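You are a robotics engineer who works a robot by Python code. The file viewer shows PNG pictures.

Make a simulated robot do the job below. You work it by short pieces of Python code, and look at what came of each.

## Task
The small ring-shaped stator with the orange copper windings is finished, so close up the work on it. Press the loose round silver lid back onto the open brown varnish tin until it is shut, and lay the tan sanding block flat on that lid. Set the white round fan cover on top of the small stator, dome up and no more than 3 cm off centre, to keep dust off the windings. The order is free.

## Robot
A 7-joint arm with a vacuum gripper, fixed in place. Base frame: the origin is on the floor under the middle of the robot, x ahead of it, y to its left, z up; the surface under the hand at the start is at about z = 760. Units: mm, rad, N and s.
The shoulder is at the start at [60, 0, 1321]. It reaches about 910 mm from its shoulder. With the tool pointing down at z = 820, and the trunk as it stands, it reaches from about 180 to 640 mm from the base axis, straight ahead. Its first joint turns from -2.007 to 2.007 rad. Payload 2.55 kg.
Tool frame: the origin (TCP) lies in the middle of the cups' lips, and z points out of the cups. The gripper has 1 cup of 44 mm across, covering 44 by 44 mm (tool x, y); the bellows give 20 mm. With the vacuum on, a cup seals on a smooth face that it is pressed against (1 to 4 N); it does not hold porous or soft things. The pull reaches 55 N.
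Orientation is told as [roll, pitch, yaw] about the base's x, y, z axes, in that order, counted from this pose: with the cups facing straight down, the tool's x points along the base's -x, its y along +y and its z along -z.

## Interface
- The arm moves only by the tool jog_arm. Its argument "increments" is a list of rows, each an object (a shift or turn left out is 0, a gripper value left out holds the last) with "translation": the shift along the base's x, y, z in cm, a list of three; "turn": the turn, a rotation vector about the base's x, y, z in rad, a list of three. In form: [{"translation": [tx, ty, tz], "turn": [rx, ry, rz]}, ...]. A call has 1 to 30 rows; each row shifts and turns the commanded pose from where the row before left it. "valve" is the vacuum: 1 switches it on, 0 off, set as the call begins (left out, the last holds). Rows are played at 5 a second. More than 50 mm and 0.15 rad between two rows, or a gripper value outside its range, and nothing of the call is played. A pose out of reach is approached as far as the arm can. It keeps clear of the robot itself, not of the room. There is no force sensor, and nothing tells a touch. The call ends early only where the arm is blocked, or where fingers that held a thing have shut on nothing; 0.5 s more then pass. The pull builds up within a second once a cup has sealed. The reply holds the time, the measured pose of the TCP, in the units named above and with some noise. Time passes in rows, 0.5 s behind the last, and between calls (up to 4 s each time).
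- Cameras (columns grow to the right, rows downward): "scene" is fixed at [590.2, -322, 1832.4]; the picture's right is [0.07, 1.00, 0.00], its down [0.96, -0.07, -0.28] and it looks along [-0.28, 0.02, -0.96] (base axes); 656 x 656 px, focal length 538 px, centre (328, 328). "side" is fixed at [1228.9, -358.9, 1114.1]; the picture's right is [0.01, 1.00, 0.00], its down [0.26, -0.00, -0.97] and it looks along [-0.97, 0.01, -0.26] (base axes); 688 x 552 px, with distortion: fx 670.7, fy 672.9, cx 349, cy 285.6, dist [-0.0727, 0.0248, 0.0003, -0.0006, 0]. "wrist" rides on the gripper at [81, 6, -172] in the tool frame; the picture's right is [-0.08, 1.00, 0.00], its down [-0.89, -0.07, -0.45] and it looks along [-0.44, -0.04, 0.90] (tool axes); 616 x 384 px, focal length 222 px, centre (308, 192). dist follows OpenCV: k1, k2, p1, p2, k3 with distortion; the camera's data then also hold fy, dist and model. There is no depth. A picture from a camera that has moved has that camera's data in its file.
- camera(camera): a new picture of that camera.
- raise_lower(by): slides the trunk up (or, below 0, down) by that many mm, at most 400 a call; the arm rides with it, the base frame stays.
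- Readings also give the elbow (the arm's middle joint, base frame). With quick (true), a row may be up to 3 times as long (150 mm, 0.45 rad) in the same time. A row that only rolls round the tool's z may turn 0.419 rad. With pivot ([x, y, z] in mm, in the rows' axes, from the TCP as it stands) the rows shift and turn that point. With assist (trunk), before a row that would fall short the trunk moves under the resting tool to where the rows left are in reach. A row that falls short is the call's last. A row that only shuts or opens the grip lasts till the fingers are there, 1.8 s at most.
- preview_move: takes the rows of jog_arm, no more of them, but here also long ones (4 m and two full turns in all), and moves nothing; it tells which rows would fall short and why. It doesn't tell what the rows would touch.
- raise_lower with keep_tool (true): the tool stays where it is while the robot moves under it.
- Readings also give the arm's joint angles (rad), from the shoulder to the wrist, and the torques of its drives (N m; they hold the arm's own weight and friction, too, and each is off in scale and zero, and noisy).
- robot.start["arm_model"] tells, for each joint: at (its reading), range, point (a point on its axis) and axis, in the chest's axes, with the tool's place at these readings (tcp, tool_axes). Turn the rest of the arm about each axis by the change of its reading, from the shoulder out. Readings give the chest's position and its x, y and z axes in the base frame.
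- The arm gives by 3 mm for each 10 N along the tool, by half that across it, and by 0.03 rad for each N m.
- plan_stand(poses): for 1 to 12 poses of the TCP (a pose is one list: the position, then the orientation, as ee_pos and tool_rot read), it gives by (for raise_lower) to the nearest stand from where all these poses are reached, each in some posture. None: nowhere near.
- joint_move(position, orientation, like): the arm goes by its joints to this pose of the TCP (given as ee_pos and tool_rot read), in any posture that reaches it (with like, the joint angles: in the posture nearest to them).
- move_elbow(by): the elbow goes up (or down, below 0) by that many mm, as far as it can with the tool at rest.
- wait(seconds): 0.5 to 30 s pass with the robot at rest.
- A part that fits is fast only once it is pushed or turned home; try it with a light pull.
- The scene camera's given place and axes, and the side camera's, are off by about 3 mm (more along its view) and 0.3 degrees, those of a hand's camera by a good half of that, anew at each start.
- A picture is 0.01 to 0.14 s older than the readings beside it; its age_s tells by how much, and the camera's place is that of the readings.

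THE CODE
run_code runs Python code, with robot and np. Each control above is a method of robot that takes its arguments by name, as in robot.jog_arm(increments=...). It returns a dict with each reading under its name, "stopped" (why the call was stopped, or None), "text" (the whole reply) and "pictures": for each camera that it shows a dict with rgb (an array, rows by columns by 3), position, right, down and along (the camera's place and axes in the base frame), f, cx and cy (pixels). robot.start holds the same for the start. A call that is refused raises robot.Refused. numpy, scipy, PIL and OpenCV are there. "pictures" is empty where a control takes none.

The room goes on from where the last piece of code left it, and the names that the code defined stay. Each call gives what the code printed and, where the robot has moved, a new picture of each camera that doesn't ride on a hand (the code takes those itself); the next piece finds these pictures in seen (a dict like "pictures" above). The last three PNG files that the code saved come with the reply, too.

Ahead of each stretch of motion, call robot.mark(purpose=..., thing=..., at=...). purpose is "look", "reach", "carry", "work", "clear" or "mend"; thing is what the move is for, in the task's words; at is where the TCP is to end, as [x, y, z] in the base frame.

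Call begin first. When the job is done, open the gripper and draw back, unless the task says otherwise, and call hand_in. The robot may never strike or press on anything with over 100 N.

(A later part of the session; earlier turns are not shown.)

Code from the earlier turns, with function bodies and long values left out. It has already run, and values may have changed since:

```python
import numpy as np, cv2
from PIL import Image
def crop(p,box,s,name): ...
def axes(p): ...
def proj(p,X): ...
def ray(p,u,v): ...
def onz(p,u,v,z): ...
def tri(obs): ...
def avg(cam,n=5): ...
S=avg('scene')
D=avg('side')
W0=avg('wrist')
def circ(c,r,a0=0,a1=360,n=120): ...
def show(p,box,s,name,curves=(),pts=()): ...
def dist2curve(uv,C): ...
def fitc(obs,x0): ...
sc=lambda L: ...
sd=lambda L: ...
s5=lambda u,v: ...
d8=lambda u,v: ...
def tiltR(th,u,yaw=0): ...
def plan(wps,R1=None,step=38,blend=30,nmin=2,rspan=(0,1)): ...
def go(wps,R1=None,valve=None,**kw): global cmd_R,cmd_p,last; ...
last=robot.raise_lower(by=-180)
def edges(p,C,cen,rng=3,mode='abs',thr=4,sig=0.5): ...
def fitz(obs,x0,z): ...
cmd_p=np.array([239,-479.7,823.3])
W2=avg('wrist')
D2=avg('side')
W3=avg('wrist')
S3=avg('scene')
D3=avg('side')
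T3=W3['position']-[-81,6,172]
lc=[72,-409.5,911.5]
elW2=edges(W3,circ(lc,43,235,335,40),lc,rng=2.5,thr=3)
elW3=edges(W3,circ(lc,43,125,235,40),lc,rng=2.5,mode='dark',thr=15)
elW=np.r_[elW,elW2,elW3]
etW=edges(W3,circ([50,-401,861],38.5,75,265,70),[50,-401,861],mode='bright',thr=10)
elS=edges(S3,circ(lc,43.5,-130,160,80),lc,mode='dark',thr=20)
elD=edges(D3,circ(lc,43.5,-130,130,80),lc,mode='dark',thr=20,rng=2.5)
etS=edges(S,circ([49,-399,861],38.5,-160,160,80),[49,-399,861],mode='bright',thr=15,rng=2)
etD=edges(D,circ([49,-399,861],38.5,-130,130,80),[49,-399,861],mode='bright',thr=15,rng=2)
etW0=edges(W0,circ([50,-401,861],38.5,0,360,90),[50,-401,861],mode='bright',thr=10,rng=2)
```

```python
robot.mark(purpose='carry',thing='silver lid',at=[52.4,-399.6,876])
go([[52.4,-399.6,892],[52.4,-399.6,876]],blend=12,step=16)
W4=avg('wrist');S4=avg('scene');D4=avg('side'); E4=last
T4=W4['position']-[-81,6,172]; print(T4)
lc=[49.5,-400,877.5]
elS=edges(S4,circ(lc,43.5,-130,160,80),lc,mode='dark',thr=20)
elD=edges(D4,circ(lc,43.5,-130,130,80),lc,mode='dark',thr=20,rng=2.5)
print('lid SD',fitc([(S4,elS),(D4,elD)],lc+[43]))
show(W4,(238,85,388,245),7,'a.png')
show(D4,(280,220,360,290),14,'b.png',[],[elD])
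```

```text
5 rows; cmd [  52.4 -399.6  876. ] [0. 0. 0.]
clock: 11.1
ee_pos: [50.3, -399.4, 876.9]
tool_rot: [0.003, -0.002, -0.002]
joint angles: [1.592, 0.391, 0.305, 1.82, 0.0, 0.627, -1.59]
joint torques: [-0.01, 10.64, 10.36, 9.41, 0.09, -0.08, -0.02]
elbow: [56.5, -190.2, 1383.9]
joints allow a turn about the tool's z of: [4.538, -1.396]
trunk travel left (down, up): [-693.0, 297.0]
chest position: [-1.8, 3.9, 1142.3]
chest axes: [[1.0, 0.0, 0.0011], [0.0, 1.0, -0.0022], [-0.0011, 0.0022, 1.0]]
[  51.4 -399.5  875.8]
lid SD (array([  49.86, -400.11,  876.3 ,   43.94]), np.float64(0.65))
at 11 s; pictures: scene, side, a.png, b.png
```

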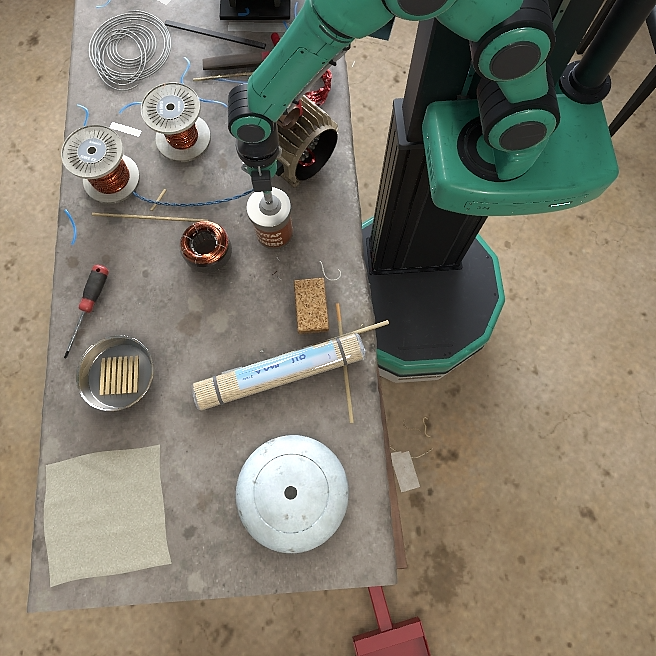

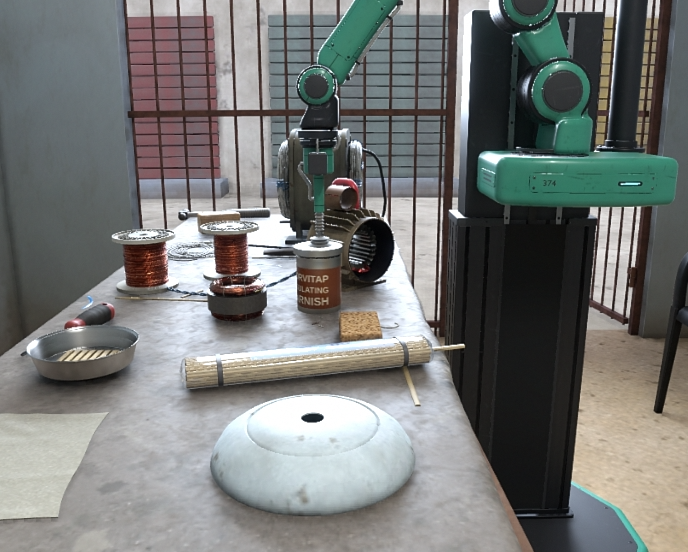

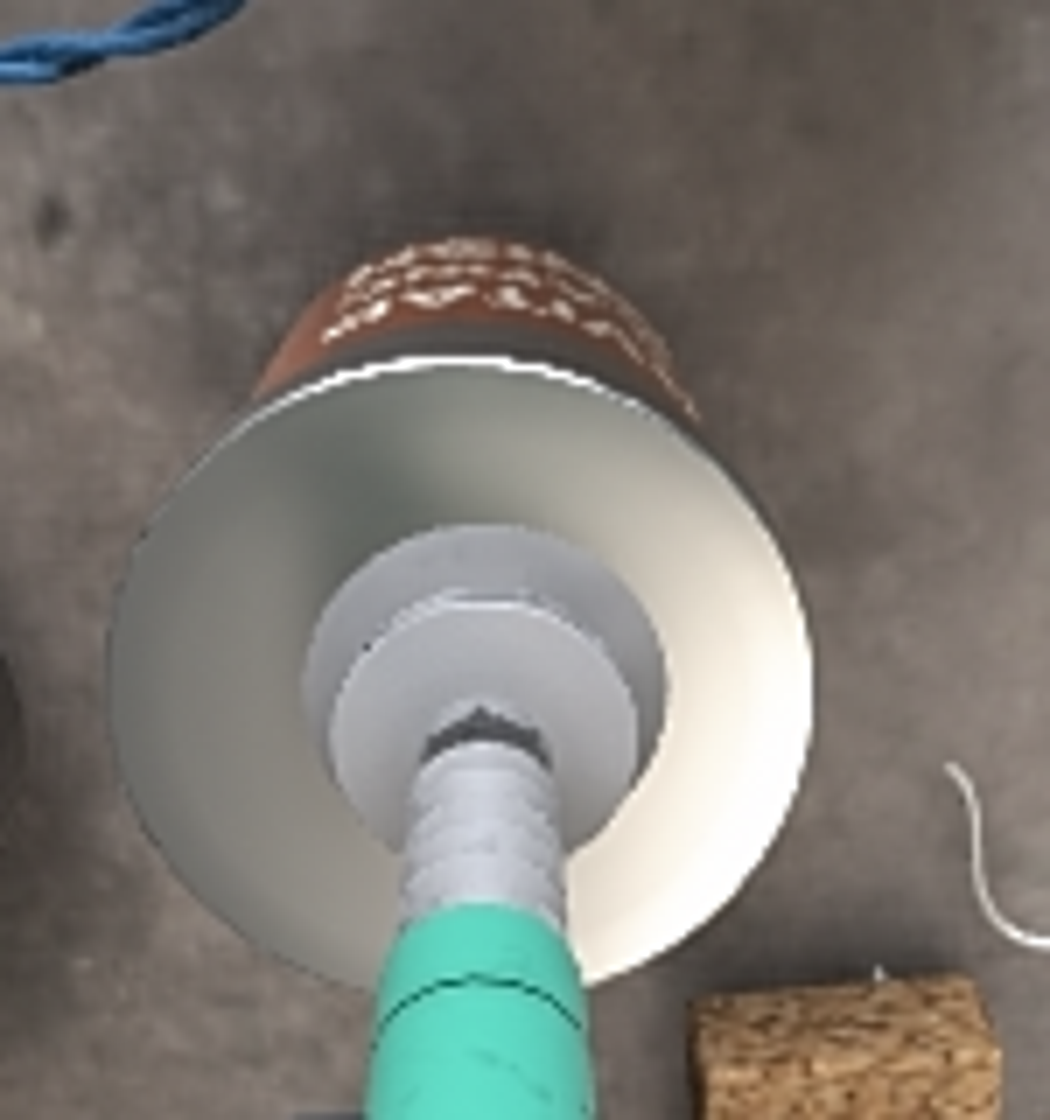

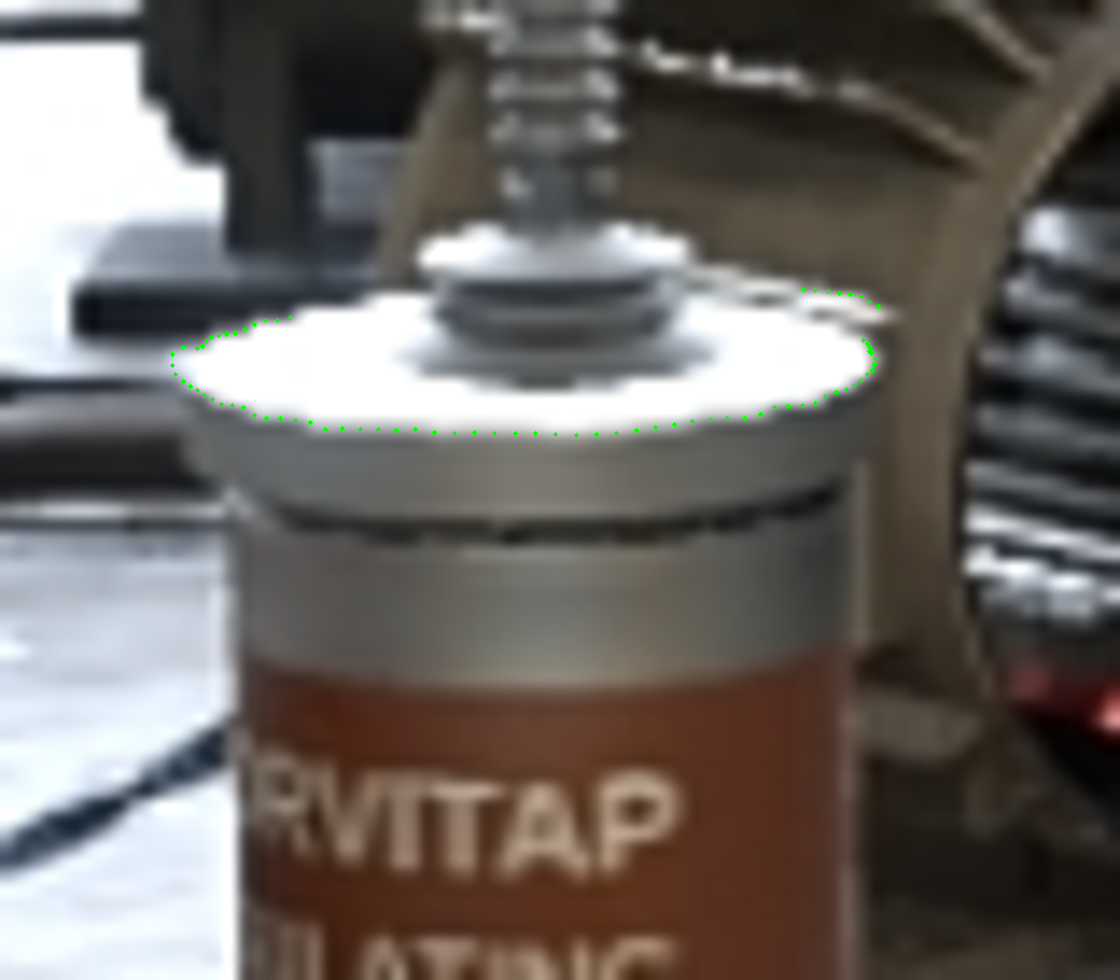

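```python
elD=edges(D4,circ(lc,43.5,-100,95,60),lc,mode='dark',thr=20,rng=2.5)
print('lid SD',fitc([(S4,elS),(D4,elD)],lc+[43]), 'S only',fitz([(S4,elS)],[49,-400,43],876.3),'tin S only',fitz([(S,etS)],[49,-400,38],861.1))
np.set_printoptions(linewidth=200,suppress=True)
g=D4['flt'].mean(2)
print(np.arange(289,302),np.arange(336,347))
for r in (245,247,249,251,253,258,262,266,272,285,296,302): print(r,g[r,289:302].round().astype(int),g[r,336:347].round().astype(int))
show(W4,(258,105,358,175),12,'a.png',[circ([50.4,-400.9,768],40.3,100,260,40),circ([50.4,-400.9,842],40.3,100,260,40),circ(T4+[-.74,-3.9,0],43.1,100,260,40)])
show(S4,(235,180,305,255),13,'b.png')
```

```text
lid SD (array([  49.75, -400.14,  876.03,   43.84]), np.float64(0.35)) S only (array([  49.97, -399.78,   43.73]), np.float64(0.21)) tin S only (array([  48.8 , -399.21,   38.69]), np.float64(0.24))
[289 290 291 292 293 294 295 296 297 298 299 300 301] [336 337 338 339 340 341 342 343 344 345 346]
245 [154 154 166 211 242 255 255 255 255 255 255 254 254] [254 255 255 255 255 255 157  70  73  84  84]
247 [ 74  86 105 125 188 255 255 255 255 255 255 255 255] [255 255 255 255 208 111  62  67  77  82  83]
249 [124 124 126 129 114  94  99 104 144 209 213 215 230] [83 81 74 60 65 68 67 65 75 78 79]
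251 [ 54  51  50  56  87 101 100 100 101 103 105 105 105] [81 77 74 69 68 67 65 64 76 78 81]
253 [ 34  34  34  34  60  95  99  97  98 100 103 104 104] [79 77 73 69 68 85 64 58 71 75 76]
258 [122 125 126 117 113 125 135  99  87  92  92  89  83] [68 63 59 54 64 84 62 55 58 61 64]
262 [193 194 195 194 193 191 216 157  94  92  90  88  87] [67 62 59 59 68 86 62 55 54 54 56]
266 [215 212 210 208 209 212 217 148  83  86  93  92  88] [69 62 57 59 65 63 39 24 28 36 44]
272 [249 248 249 245 206 119  60  97  96  55  48  44  43] [51 53 53 59 82 78 71 73 73 76 77]
285 [248 249 250 248 247 247 250 252  90  75  63  54  49] [52 54 55 61 91 64 39 38 35 35 35]
296 [237 238 240 241 240 240 241 245 134  68  89 116 122] [ 50  54  56  58  88 103  92  92  95  95  94]
302 [228 228 229 226 220 213 206 201 107  54  73  58  50] [ 48  50  50  52  71  99 101  96  97  96  96]
at 11 s; pictures: a.png, b.png
```

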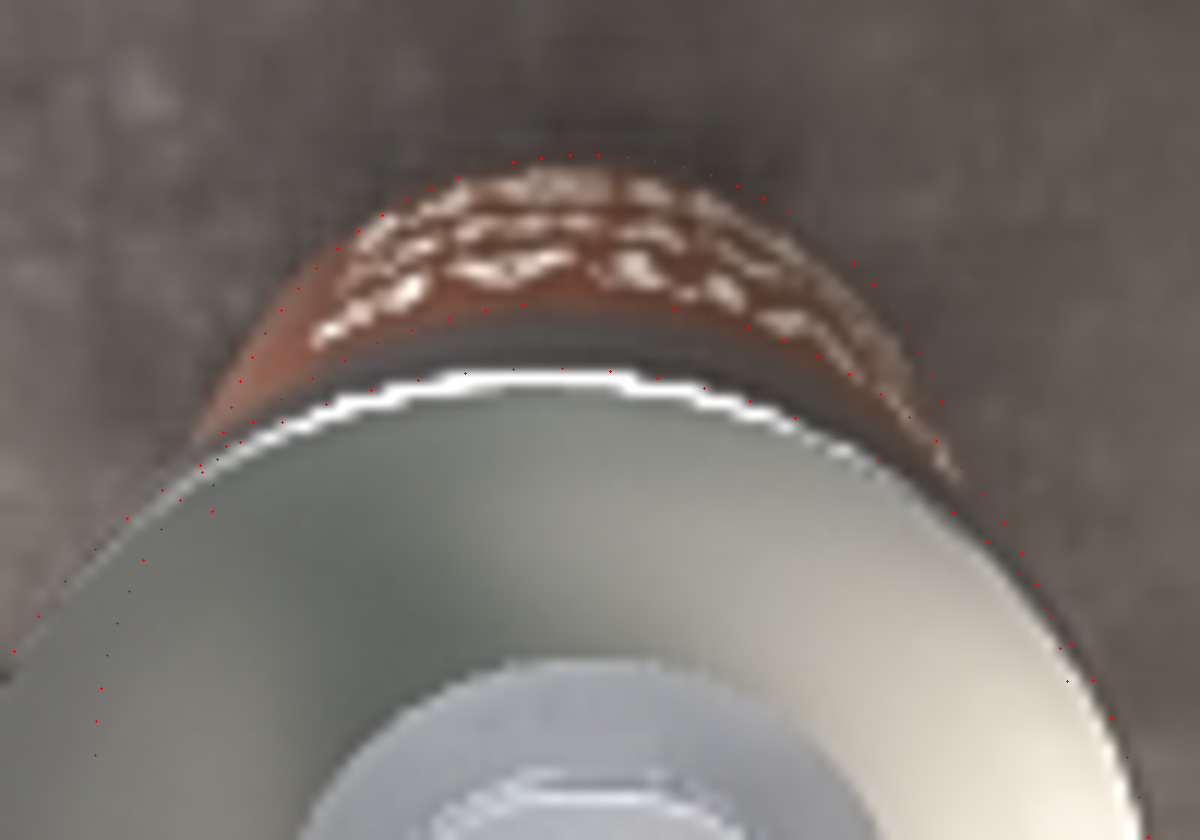

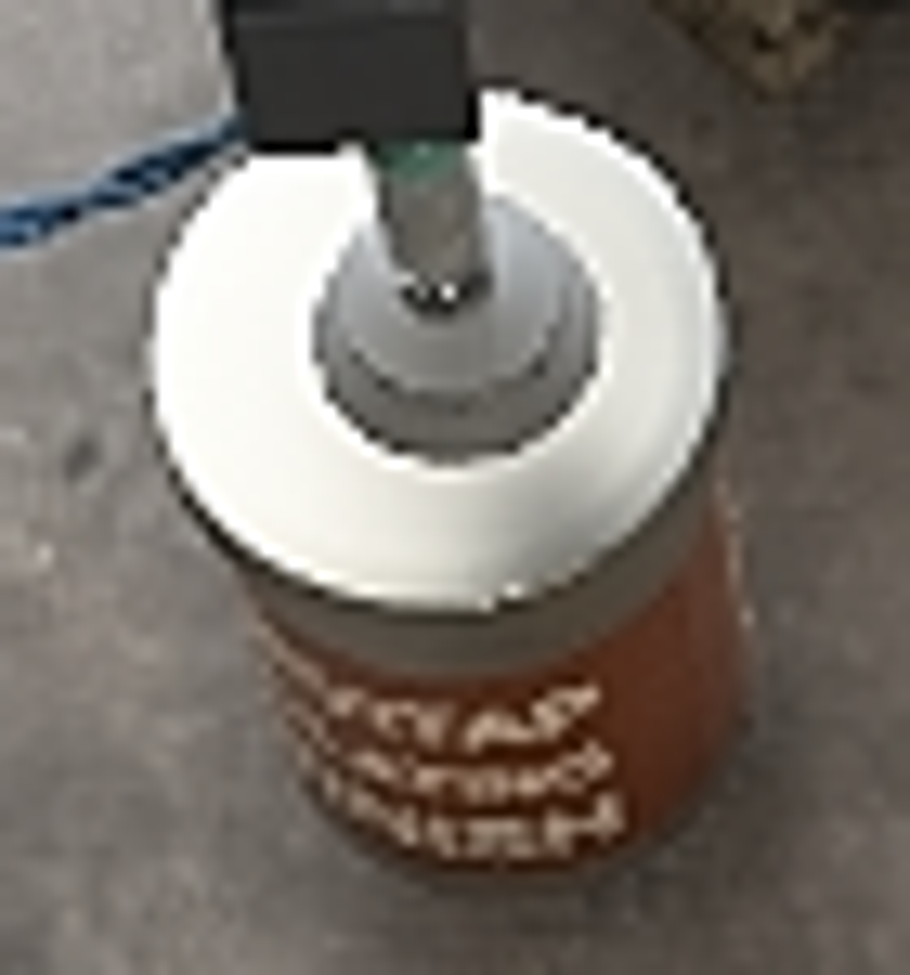

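```python
def force(r,ref):
    p=np.array(r['ee_pos']); rad=np.hypot(p[0]-60,p[1]); e=np.array(r['elbow']); re=np.hypot(e[0]-60,e[1]); r3=157*np.sin(r['joint angles'][1])
    d=np.array(r['joint torques'])-ref['joint torques']
    return (d[1:4]/np.array([rad,rad-r3,rad-re])*1000).round(1)
def lidpos(z):
    s=avg('scene');d=avg('side'); lc=[49.2,-399.5,z]
    a=edges(s,circ(lc,43.5,-130,160,80),lc,mode='dark',thr=20); b=edges(d,circ(lc,43.5,-100,95,60),lc,mode='dark',thr=20,rng=3.5)
    print('lid SD',fitc([(s,a),(d,b)],lc+[43])); return s,d
robot.mark(purpose='work',thing='silver lid',at=[51.7,-398.5,863])
go([[51.7,-398.5,873],[51.7,-398.5,852]],blend=1,step=4)
E5=last; print(force(last,E4))
S5,D5=lidpos(865); W5=avg('wrist')
show(W5,(238,85,388,245),7,'a.png')
show(D5,(280,220,360,320),10,'b.png')
```

```text
8 rows; cmd [  51.7 -398.5  852. ] [0. 0. 0.]
clock: 13.0
ee_pos: [49.4, -397.2, 859.8]
tool_rot: [-0.005, -0.002, -0.001]
joint angles: [1.593, 0.426, 0.323, 1.808, 0.0, 0.586, -1.592]
joint torques: [-0.61, 17.69, 14.43, 9.32, 0.04, -2.17, -0.01]
elbow: [56.8, -194.2, 1374.7]
joints allow a turn about the tool's z of: [4.538, -1.396]
trunk travel left (down, up): [-693.0, 297.0]
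chest position: [-1.2, 6.2, 1141.7]
chest axes: [[1.0, 0.0001, 0.0013], [-0.0001, 1.0, -0.0048], [-0.0013, 0.0048, 1.0]]
[17.7 12.2 -0.4]
lid SD (array([  48.67, -399.31,  863.16,   43.86]), np.float64(0.27))
at 13 s; pictures: scene, side, a.png, b.png
```

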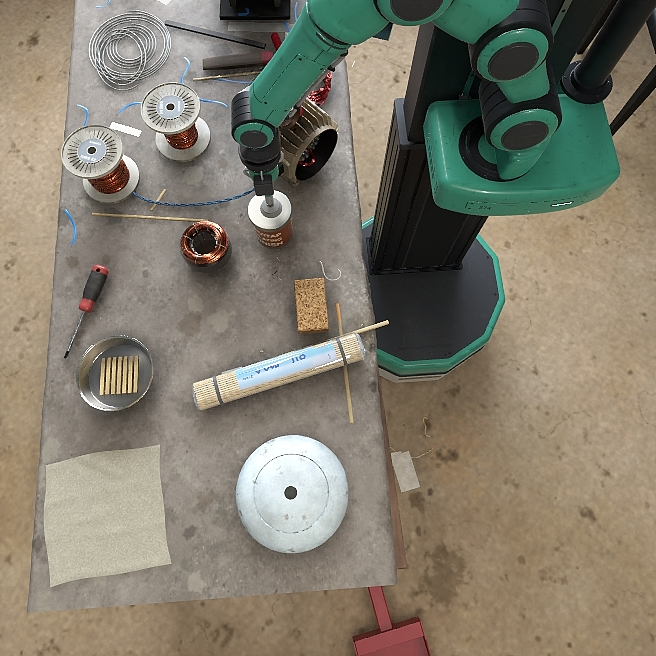

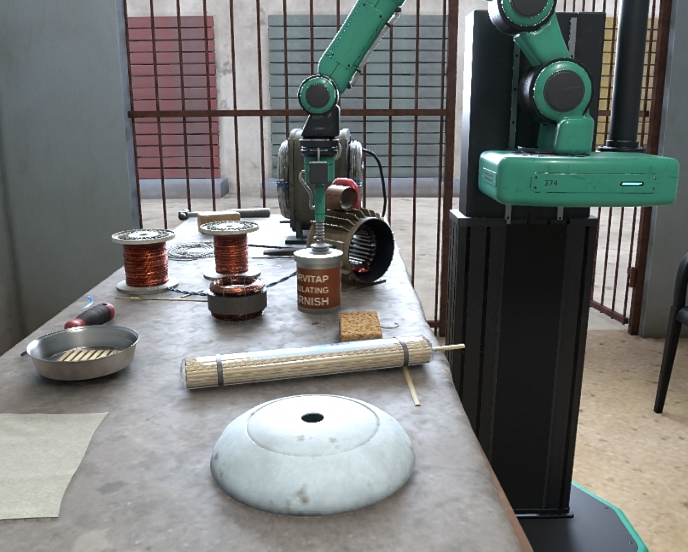

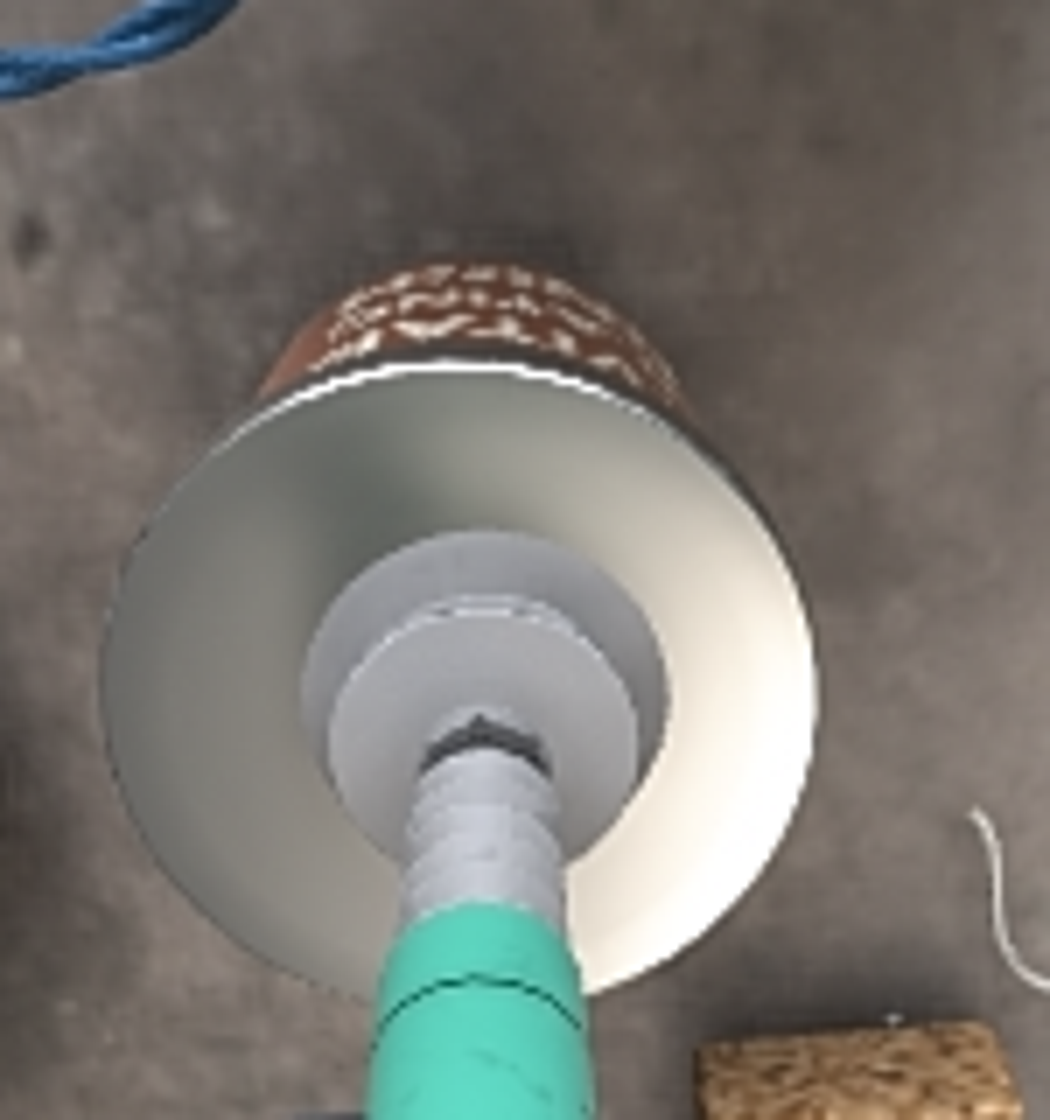

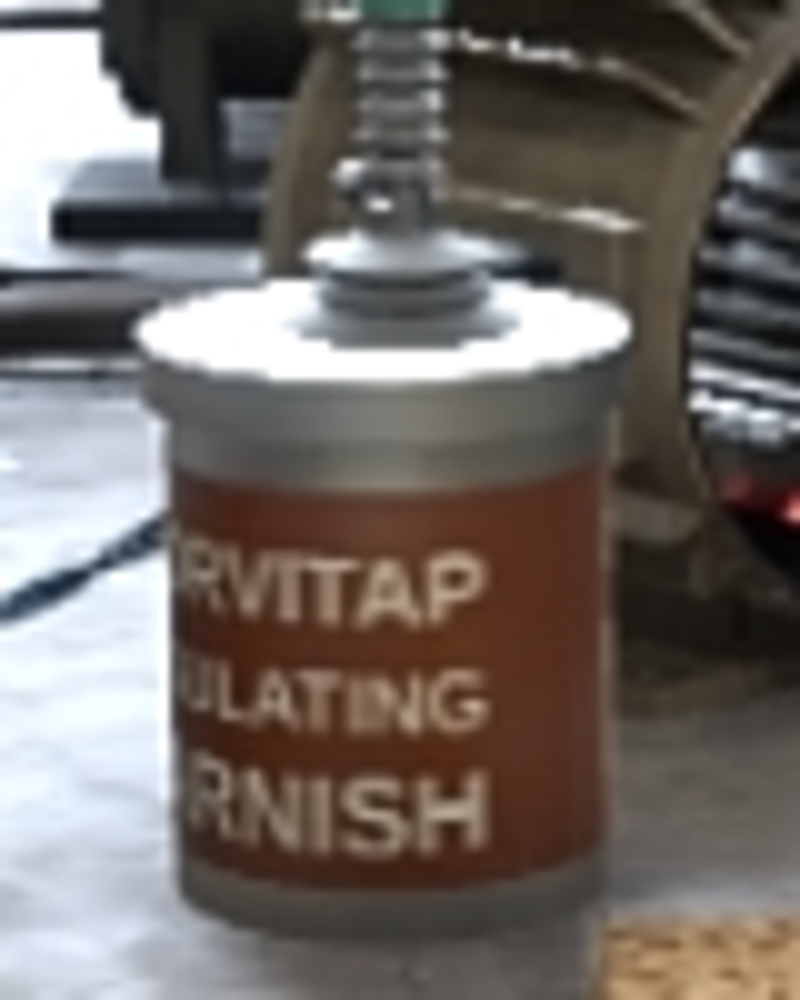

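```python
robot.mark(purpose='work',thing='silver lid',at=[51.4,-397.5,858])
go([[51.2,-397.4,846]],step=4,nmin=3); print(force(last,E4)); S6,D6=lidpos(863)
robot.mark(purpose='work',thing='silver lid',at=[51.7,-398.6,868])
go([[51.7,-398.6,868]],step=8); print(force(last,E4)); E7=last
S7,D7=lidpos(868)
Image.fromarray(np.hstack([cv2.resize(d['rgb'][225:320,285:355],None,fx=7,fy=7,interpolation=cv2.INTER_CUBIC) for d in (D6,D7)])).save('a.png')
```

```text
3 rows; cmd [  51.2 -397.4  846. ] [0. 0. 0.]
clock: 14.1
ee_pos: [50.5, -397.7, 856.9]
tool_rot: [-0.006, -0.002, -0.001]
joint angles: [1.593, 0.431, 0.328, 1.806, 0.0, 0.576, -1.592]
joint torques: [-0.38, 20.02, 16.57, 11.32, 0.08, -1.94, -0.08]
elbow: [55.7, -199.1, 1374.2]
joints allow a turn about the tool's z of: [4.538, -1.396]
trunk travel left (down, up): [-693.0, 297.0]
chest position: [-1.3, 6.2, 1141.6]
chest axes: [[1.0, 0.0, 0.0013], [0.0, 1.0, -0.0049], [-0.0013, 0.0049, 1.0]]
[23.6 18.7  9.6]
lid SD (array([  48.68, -399.39,  863.07,   43.78]), np.float64(0.26))
5 rows; cmd [  51.7 -398.6  868. ] [0. 0. 0.]
clock: 15.5
ee_pos: [51.7, -396.0, 867.6]
tool_rot: [0.001, -0.002, 0.0]
joint angles: [1.592, 0.4, 0.319, 1.822, 0.0, 0.604, -1.59]
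joint torques: [-0.49, 8.94, 8.55, 7.92, 0.05, 0.1, -0.03]
elbow: [55.5, -189.9, 1383.1]
joints allow a turn about the tool's z of: [4.538, -1.396]
trunk travel left (down, up): [-693.0, 297.0]
chest position: [0.1, 1.9, 1141.9]
chest axes: [[1.0, 0.0, 0.0011], [0.0, 1.0, -0.0021], [-0.0011, 0.0021, 1.0]]
[-4.3 -5.4 -7.2]
lid SD (array([  49.57, -398.03,  873.73,   43.77]), np.float64(0.28))
at 15 s; pictures: scene, side, a.png
```

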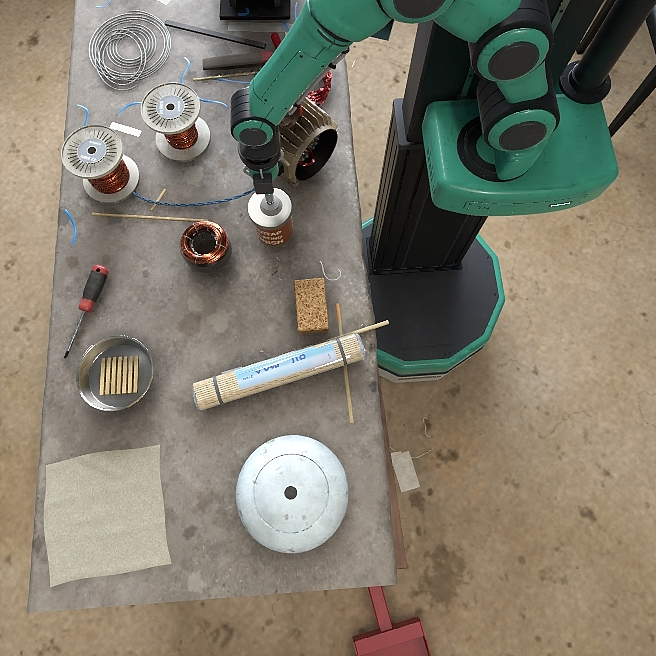

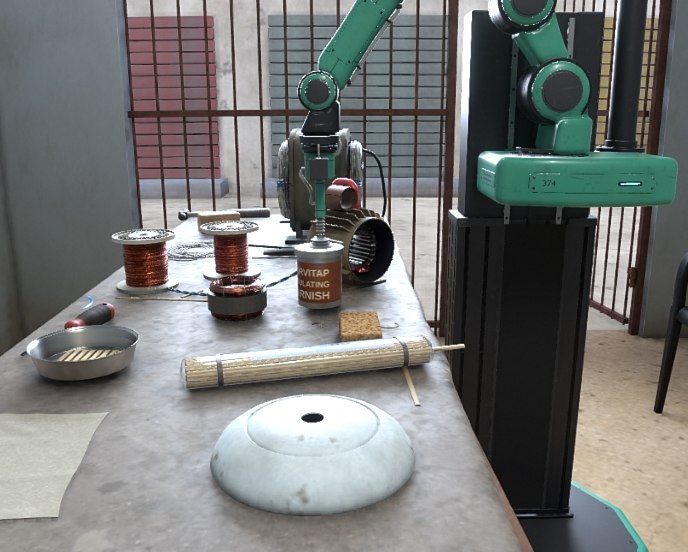

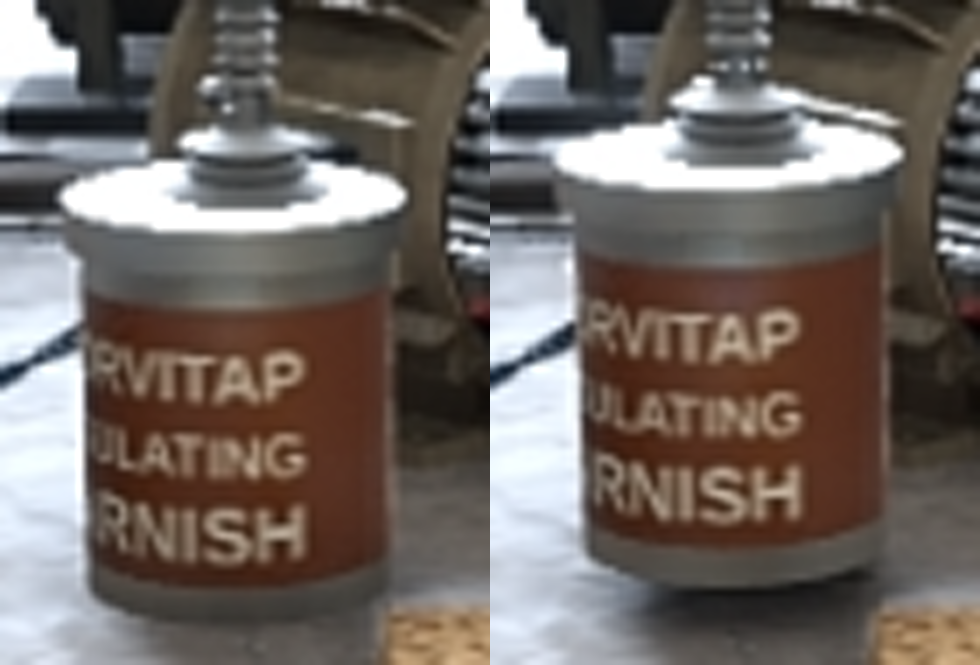

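```python
robot.mark(purpose='carry',thing='varnish tin',at=[50,-387,856.5])
go([[50,-387,865],[50,-387,856.3]],blend=6,step=6); print(force(last,E4))
robot.mark(purpose='clear',thing='silver lid',at=[50,-387,895])
last=robot.jog_arm(increments=[{},{},{},{'translation':[0,0,.4]},{'translation':[0,0,1.0]},{'translation':[0,0,1.5]},{'translation':[0,0,1.0]}],valve=0); cmd_p=cmd_p+[0,0,39]; print(last['text'])
S8=avg('scene');D8=avg('side');W8=avg('wrist')
lc=[48,-387,863]
a=edges(S8,circ(lc,43.5,-110,140,80),lc,mode='dark',thr=20); b=edges(D8,circ(lc,43.5,-100,95,60),lc,mode='dark',thr=20,rng=3.5)
print('lid SD',fitc([(S8,a),(D8,b)],lc+[43]))
show(D8,(195,215,375,335),6,'a.png')
show(W8,(0,0,616,384),2,'b.png',[circ([87,-542,815],48)])
```

```text
6 rows; cmd [  50.  -387.   856.3] [0. 0. 0.]
clock: 16.9
ee_pos: [49.3, -385.0, 858.5]
tool_rot: [-0.001, -0.002, -0.002]
joint angles: [1.597, 0.389, 0.342, 1.855, 0.0, 0.559, -1.597]
joint torques: [-0.74, 10.52, 9.41, 7.11, -0.04, -0.46, 0.02]
elbow: [56.1, -193.8, 1378.2]
joints allow a turn about the tool's z of: [4.538, -1.396]
trunk travel left (down, up): [-693.0, 297.0]
chest position: [0.1, 2.0, 1142.0]
chest axes: [[1.0, 0.0, 0.0011], [0.0, 1.0, -0.0022], [-0.0011, 0.0022, 1.0]]
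[ -0.3  -2.9 -12. ]
clock: 19.6
ee_pos: [48.5, -385.2, 895.3]
tool_rot: [-0.001, -0.002, -0.002]
joint angles: [1.599, 0.302, 0.305, 1.887, 0.002, 0.646, -1.599]
joint torques: [-0.48, -10.8, -8.65, -5.81, 0.07, -0.18, 0.0]
elbow: [55.2, -166.4, 1401.5]
joints allow a turn about the tool's z of: [4.538, -1.396]
trunk travel left (down, up): [-693.0, 297.0]
chest position: [-0.2, -0.4, 1141.9]
chest axes: [[1.0, 0.0, 0.0007], [0.0, 1.0, 0.0004], [-0.0007, -0.0004, 1.0]]
lid SD (array([  47.29, -386.4 ,  863.11,   43.96]), np.float64(0.26))
at 20 s; pictures: scene, side, a.png, b.png
```

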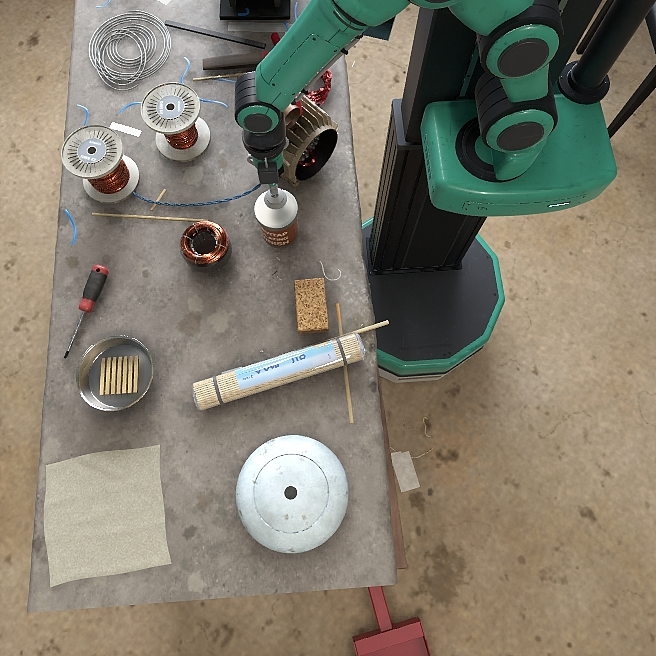

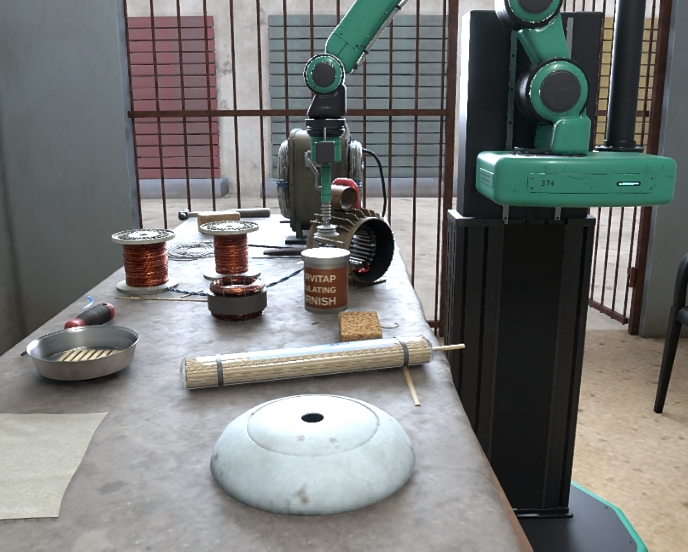

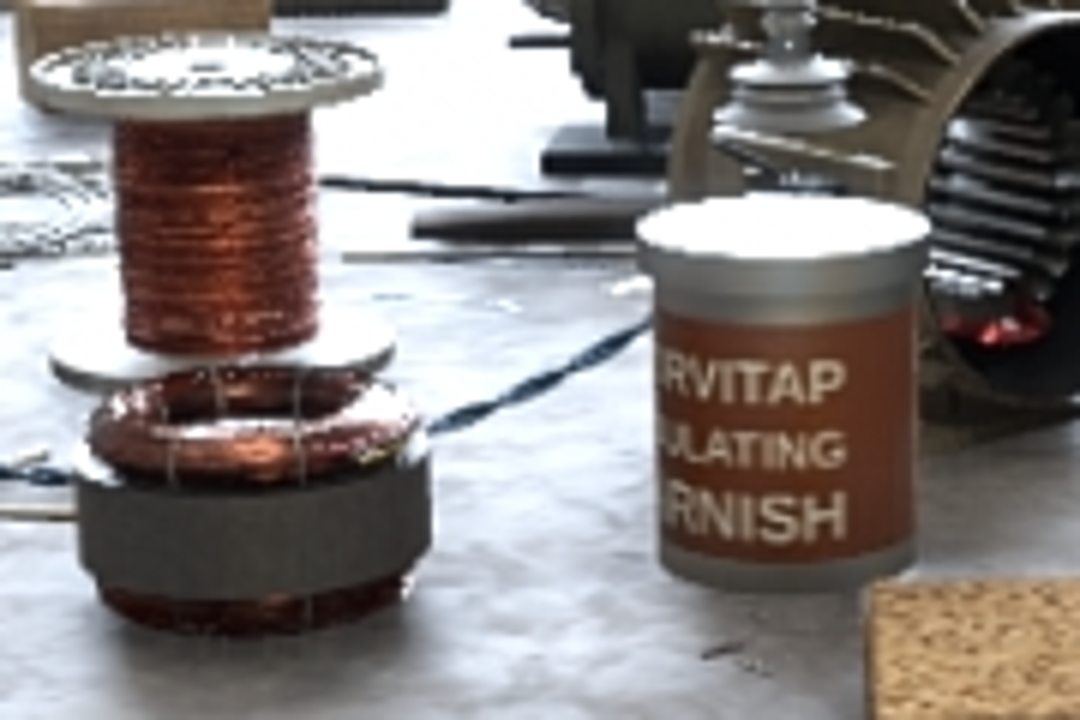

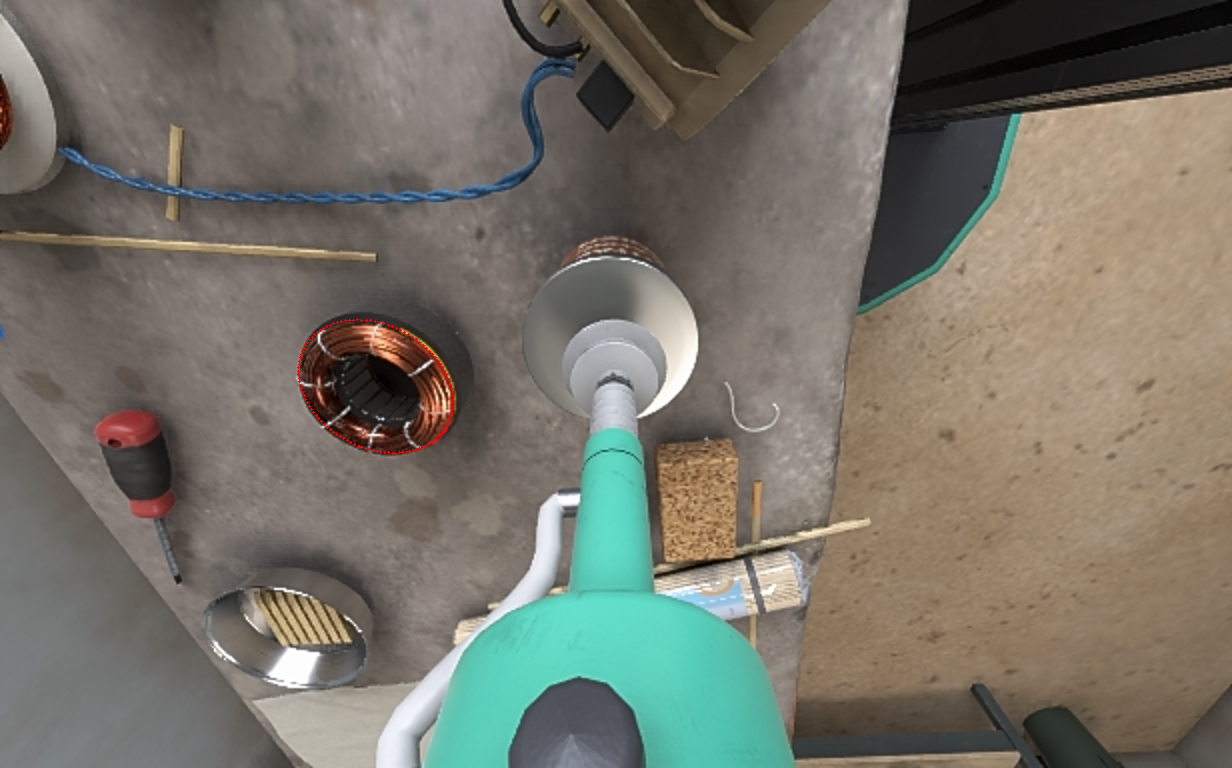

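```python
cov=np.array([598,-389.5]); u=cov-[60,0]; u/=np.linalg.norm(u)
Rc=tiltR(0.11,u); zc=Rc.apply([0,0,-1]); G=np.r_[cov-42*u,804.3]; print(G,zc)
H=G-22*zc
rows,_,_=plan([[480,-345,880],H,G+6*zc],Rc,blend=80,step=42)
print(robot.preview_move(increments=rows)['text'])
robot.mark(purpose='reach',thing='white fan cover',at=G.tolist())
go([[500,-350,880],H],Rc,blend=80,step=44)
W9=avg('wrist');S9=avg('scene');D9=avg('side');E9=last
show(W9,(158,50,458,320),3.5,'a.png')
show(D9,(195,340,435,530),5,'b.png')
```

```text
[ 563.97984153 -364.87016408  804.3       ] [ 0.08892084 -0.0643767  -0.9939561 ]
every row is in reach
14 rows; cmd [ 562.  -363.5  826.2] [-0.065 -0.089  0.003]
clock: 22.9
ee_pos: [562.4, -361.3, 825.1]
tool_rot: [-0.061, -0.087, 0.007]
joint angles: [0.625, 1.117, 0.091, 0.916, 0.003, 0.911, -0.632]
joint torques: [0.37, -18.38, -11.48, -7.13, 0.2, -0.27, -0.1]
elbow: [304.2, -176.3, 1234.0]
joints allow a turn about the tool's z of: [3.491, -2.269]
trunk travel left (down, up): [-693.0, 297.0]
chest position: [0.3, -0.0, 1142.4]
chest axes: [[1.0, 0.0, -0.0013], [0.0, 1.0, 0.0004], [0.0013, -0.0004, 1.0]]
at 23 s; pictures: scene, side, a.png, b.png
```

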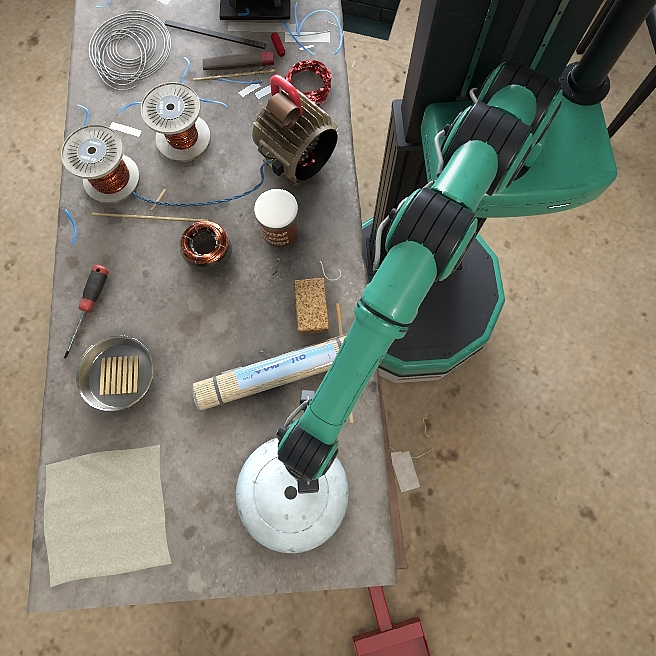

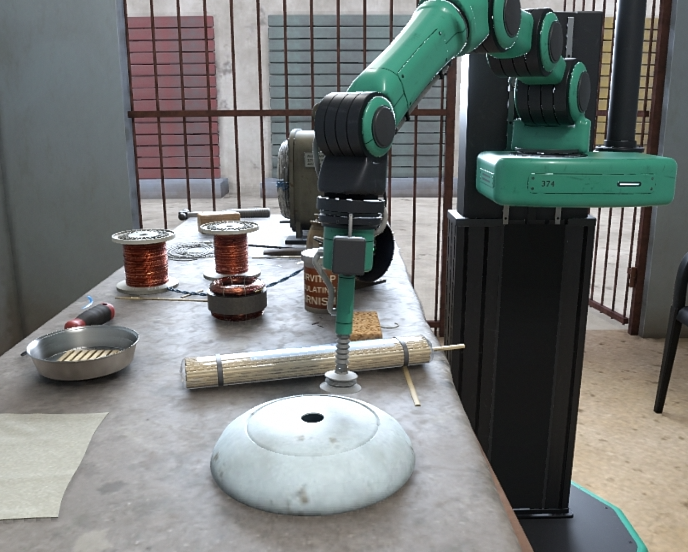

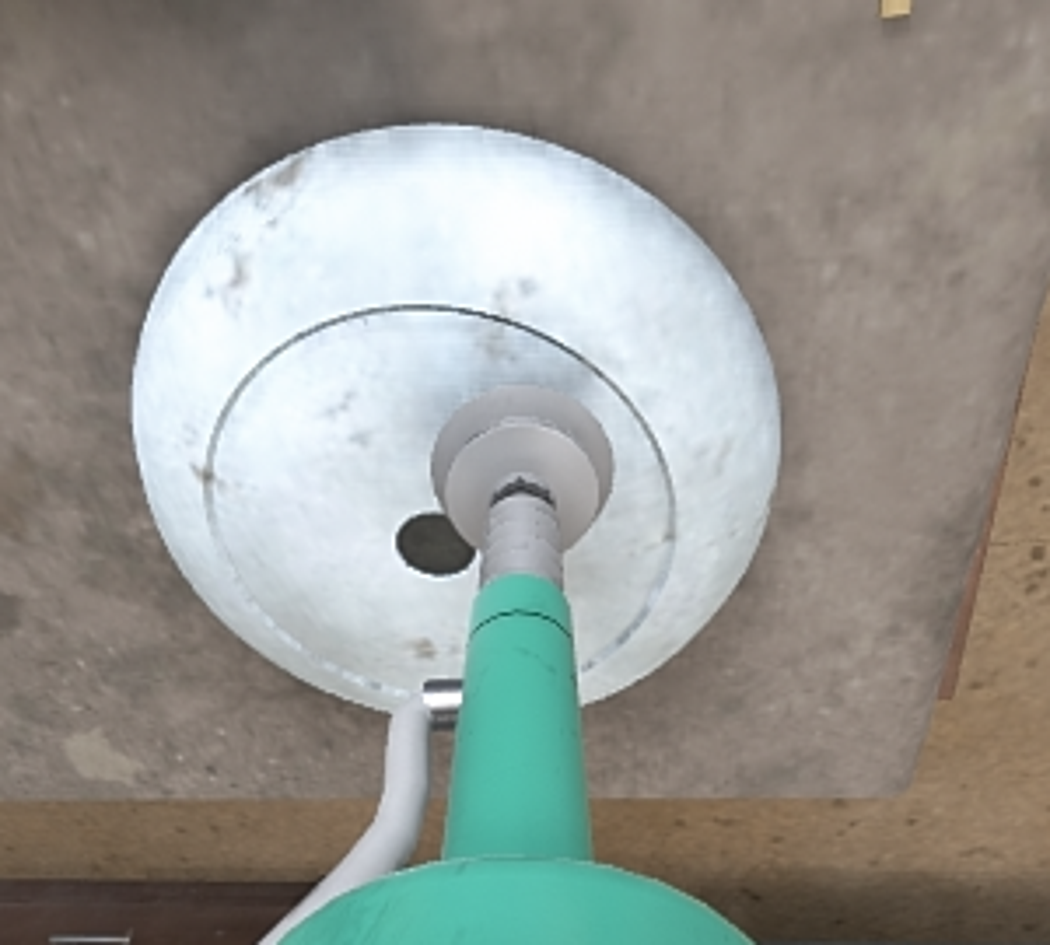

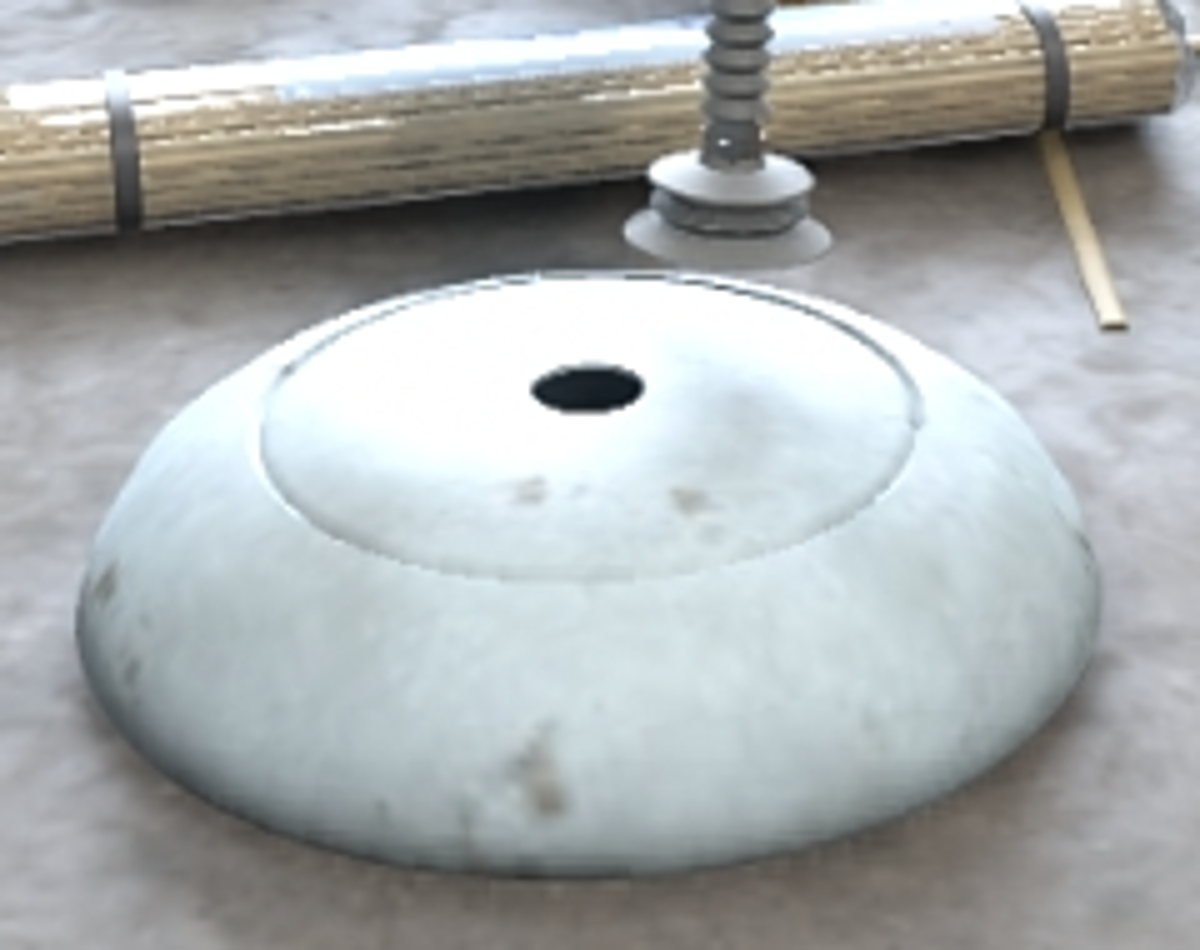

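```python
print('hole',onz(W9,158+437/3.5,50+544/3.5,806.3))
robot.mark(purpose='reach',thing='white fan cover',at=(G+[0.5,-1.5,-3]).tolist())
go([G+5.5*zc+[0.5,-1.5,0]],valve=1,step=8); print(force(last,E9)); E10=last
W10=avg('wrist');D10=avg('side')
show(W10,(158,50,458,320),3.5,'a.png')
show(D10,(195,340,435,530),5,'b.png')
```

```text
hole [ 594.83351268 -390.25421804  806.3       ]
6 rows; cmd [ 565.  -366.7  798.8] [-0.065 -0.089  0.003]
clock: 24.3
ee_pos: [562.9, -363.9, 804.3]
tool_rot: [-0.061, -0.085, 0.003]
joint angles: [0.627, 1.206, 0.075, 0.84, 0.0, 0.92, -0.627]
joint torques: [-5.17, 5.25, 6.64, 6.92, 1.17, 0.56, -0.02]
elbow: [307.8, -178.0, 1209.0]
joints allow a turn about the tool's z of: [3.491, -2.269]
trunk travel left (down, up): [-693.0, 297.0]
chest position: [-1.5, 1.1, 1142.3]
chest axes: [[1.0, 0.0002, 0.0016], [-0.0001, 1.0, -0.0011], [-0.0016, 0.0011, 1.0]]
[38.1 38.2 44.5]
at 24 s; pictures: scene, side, a.png, b.png
```

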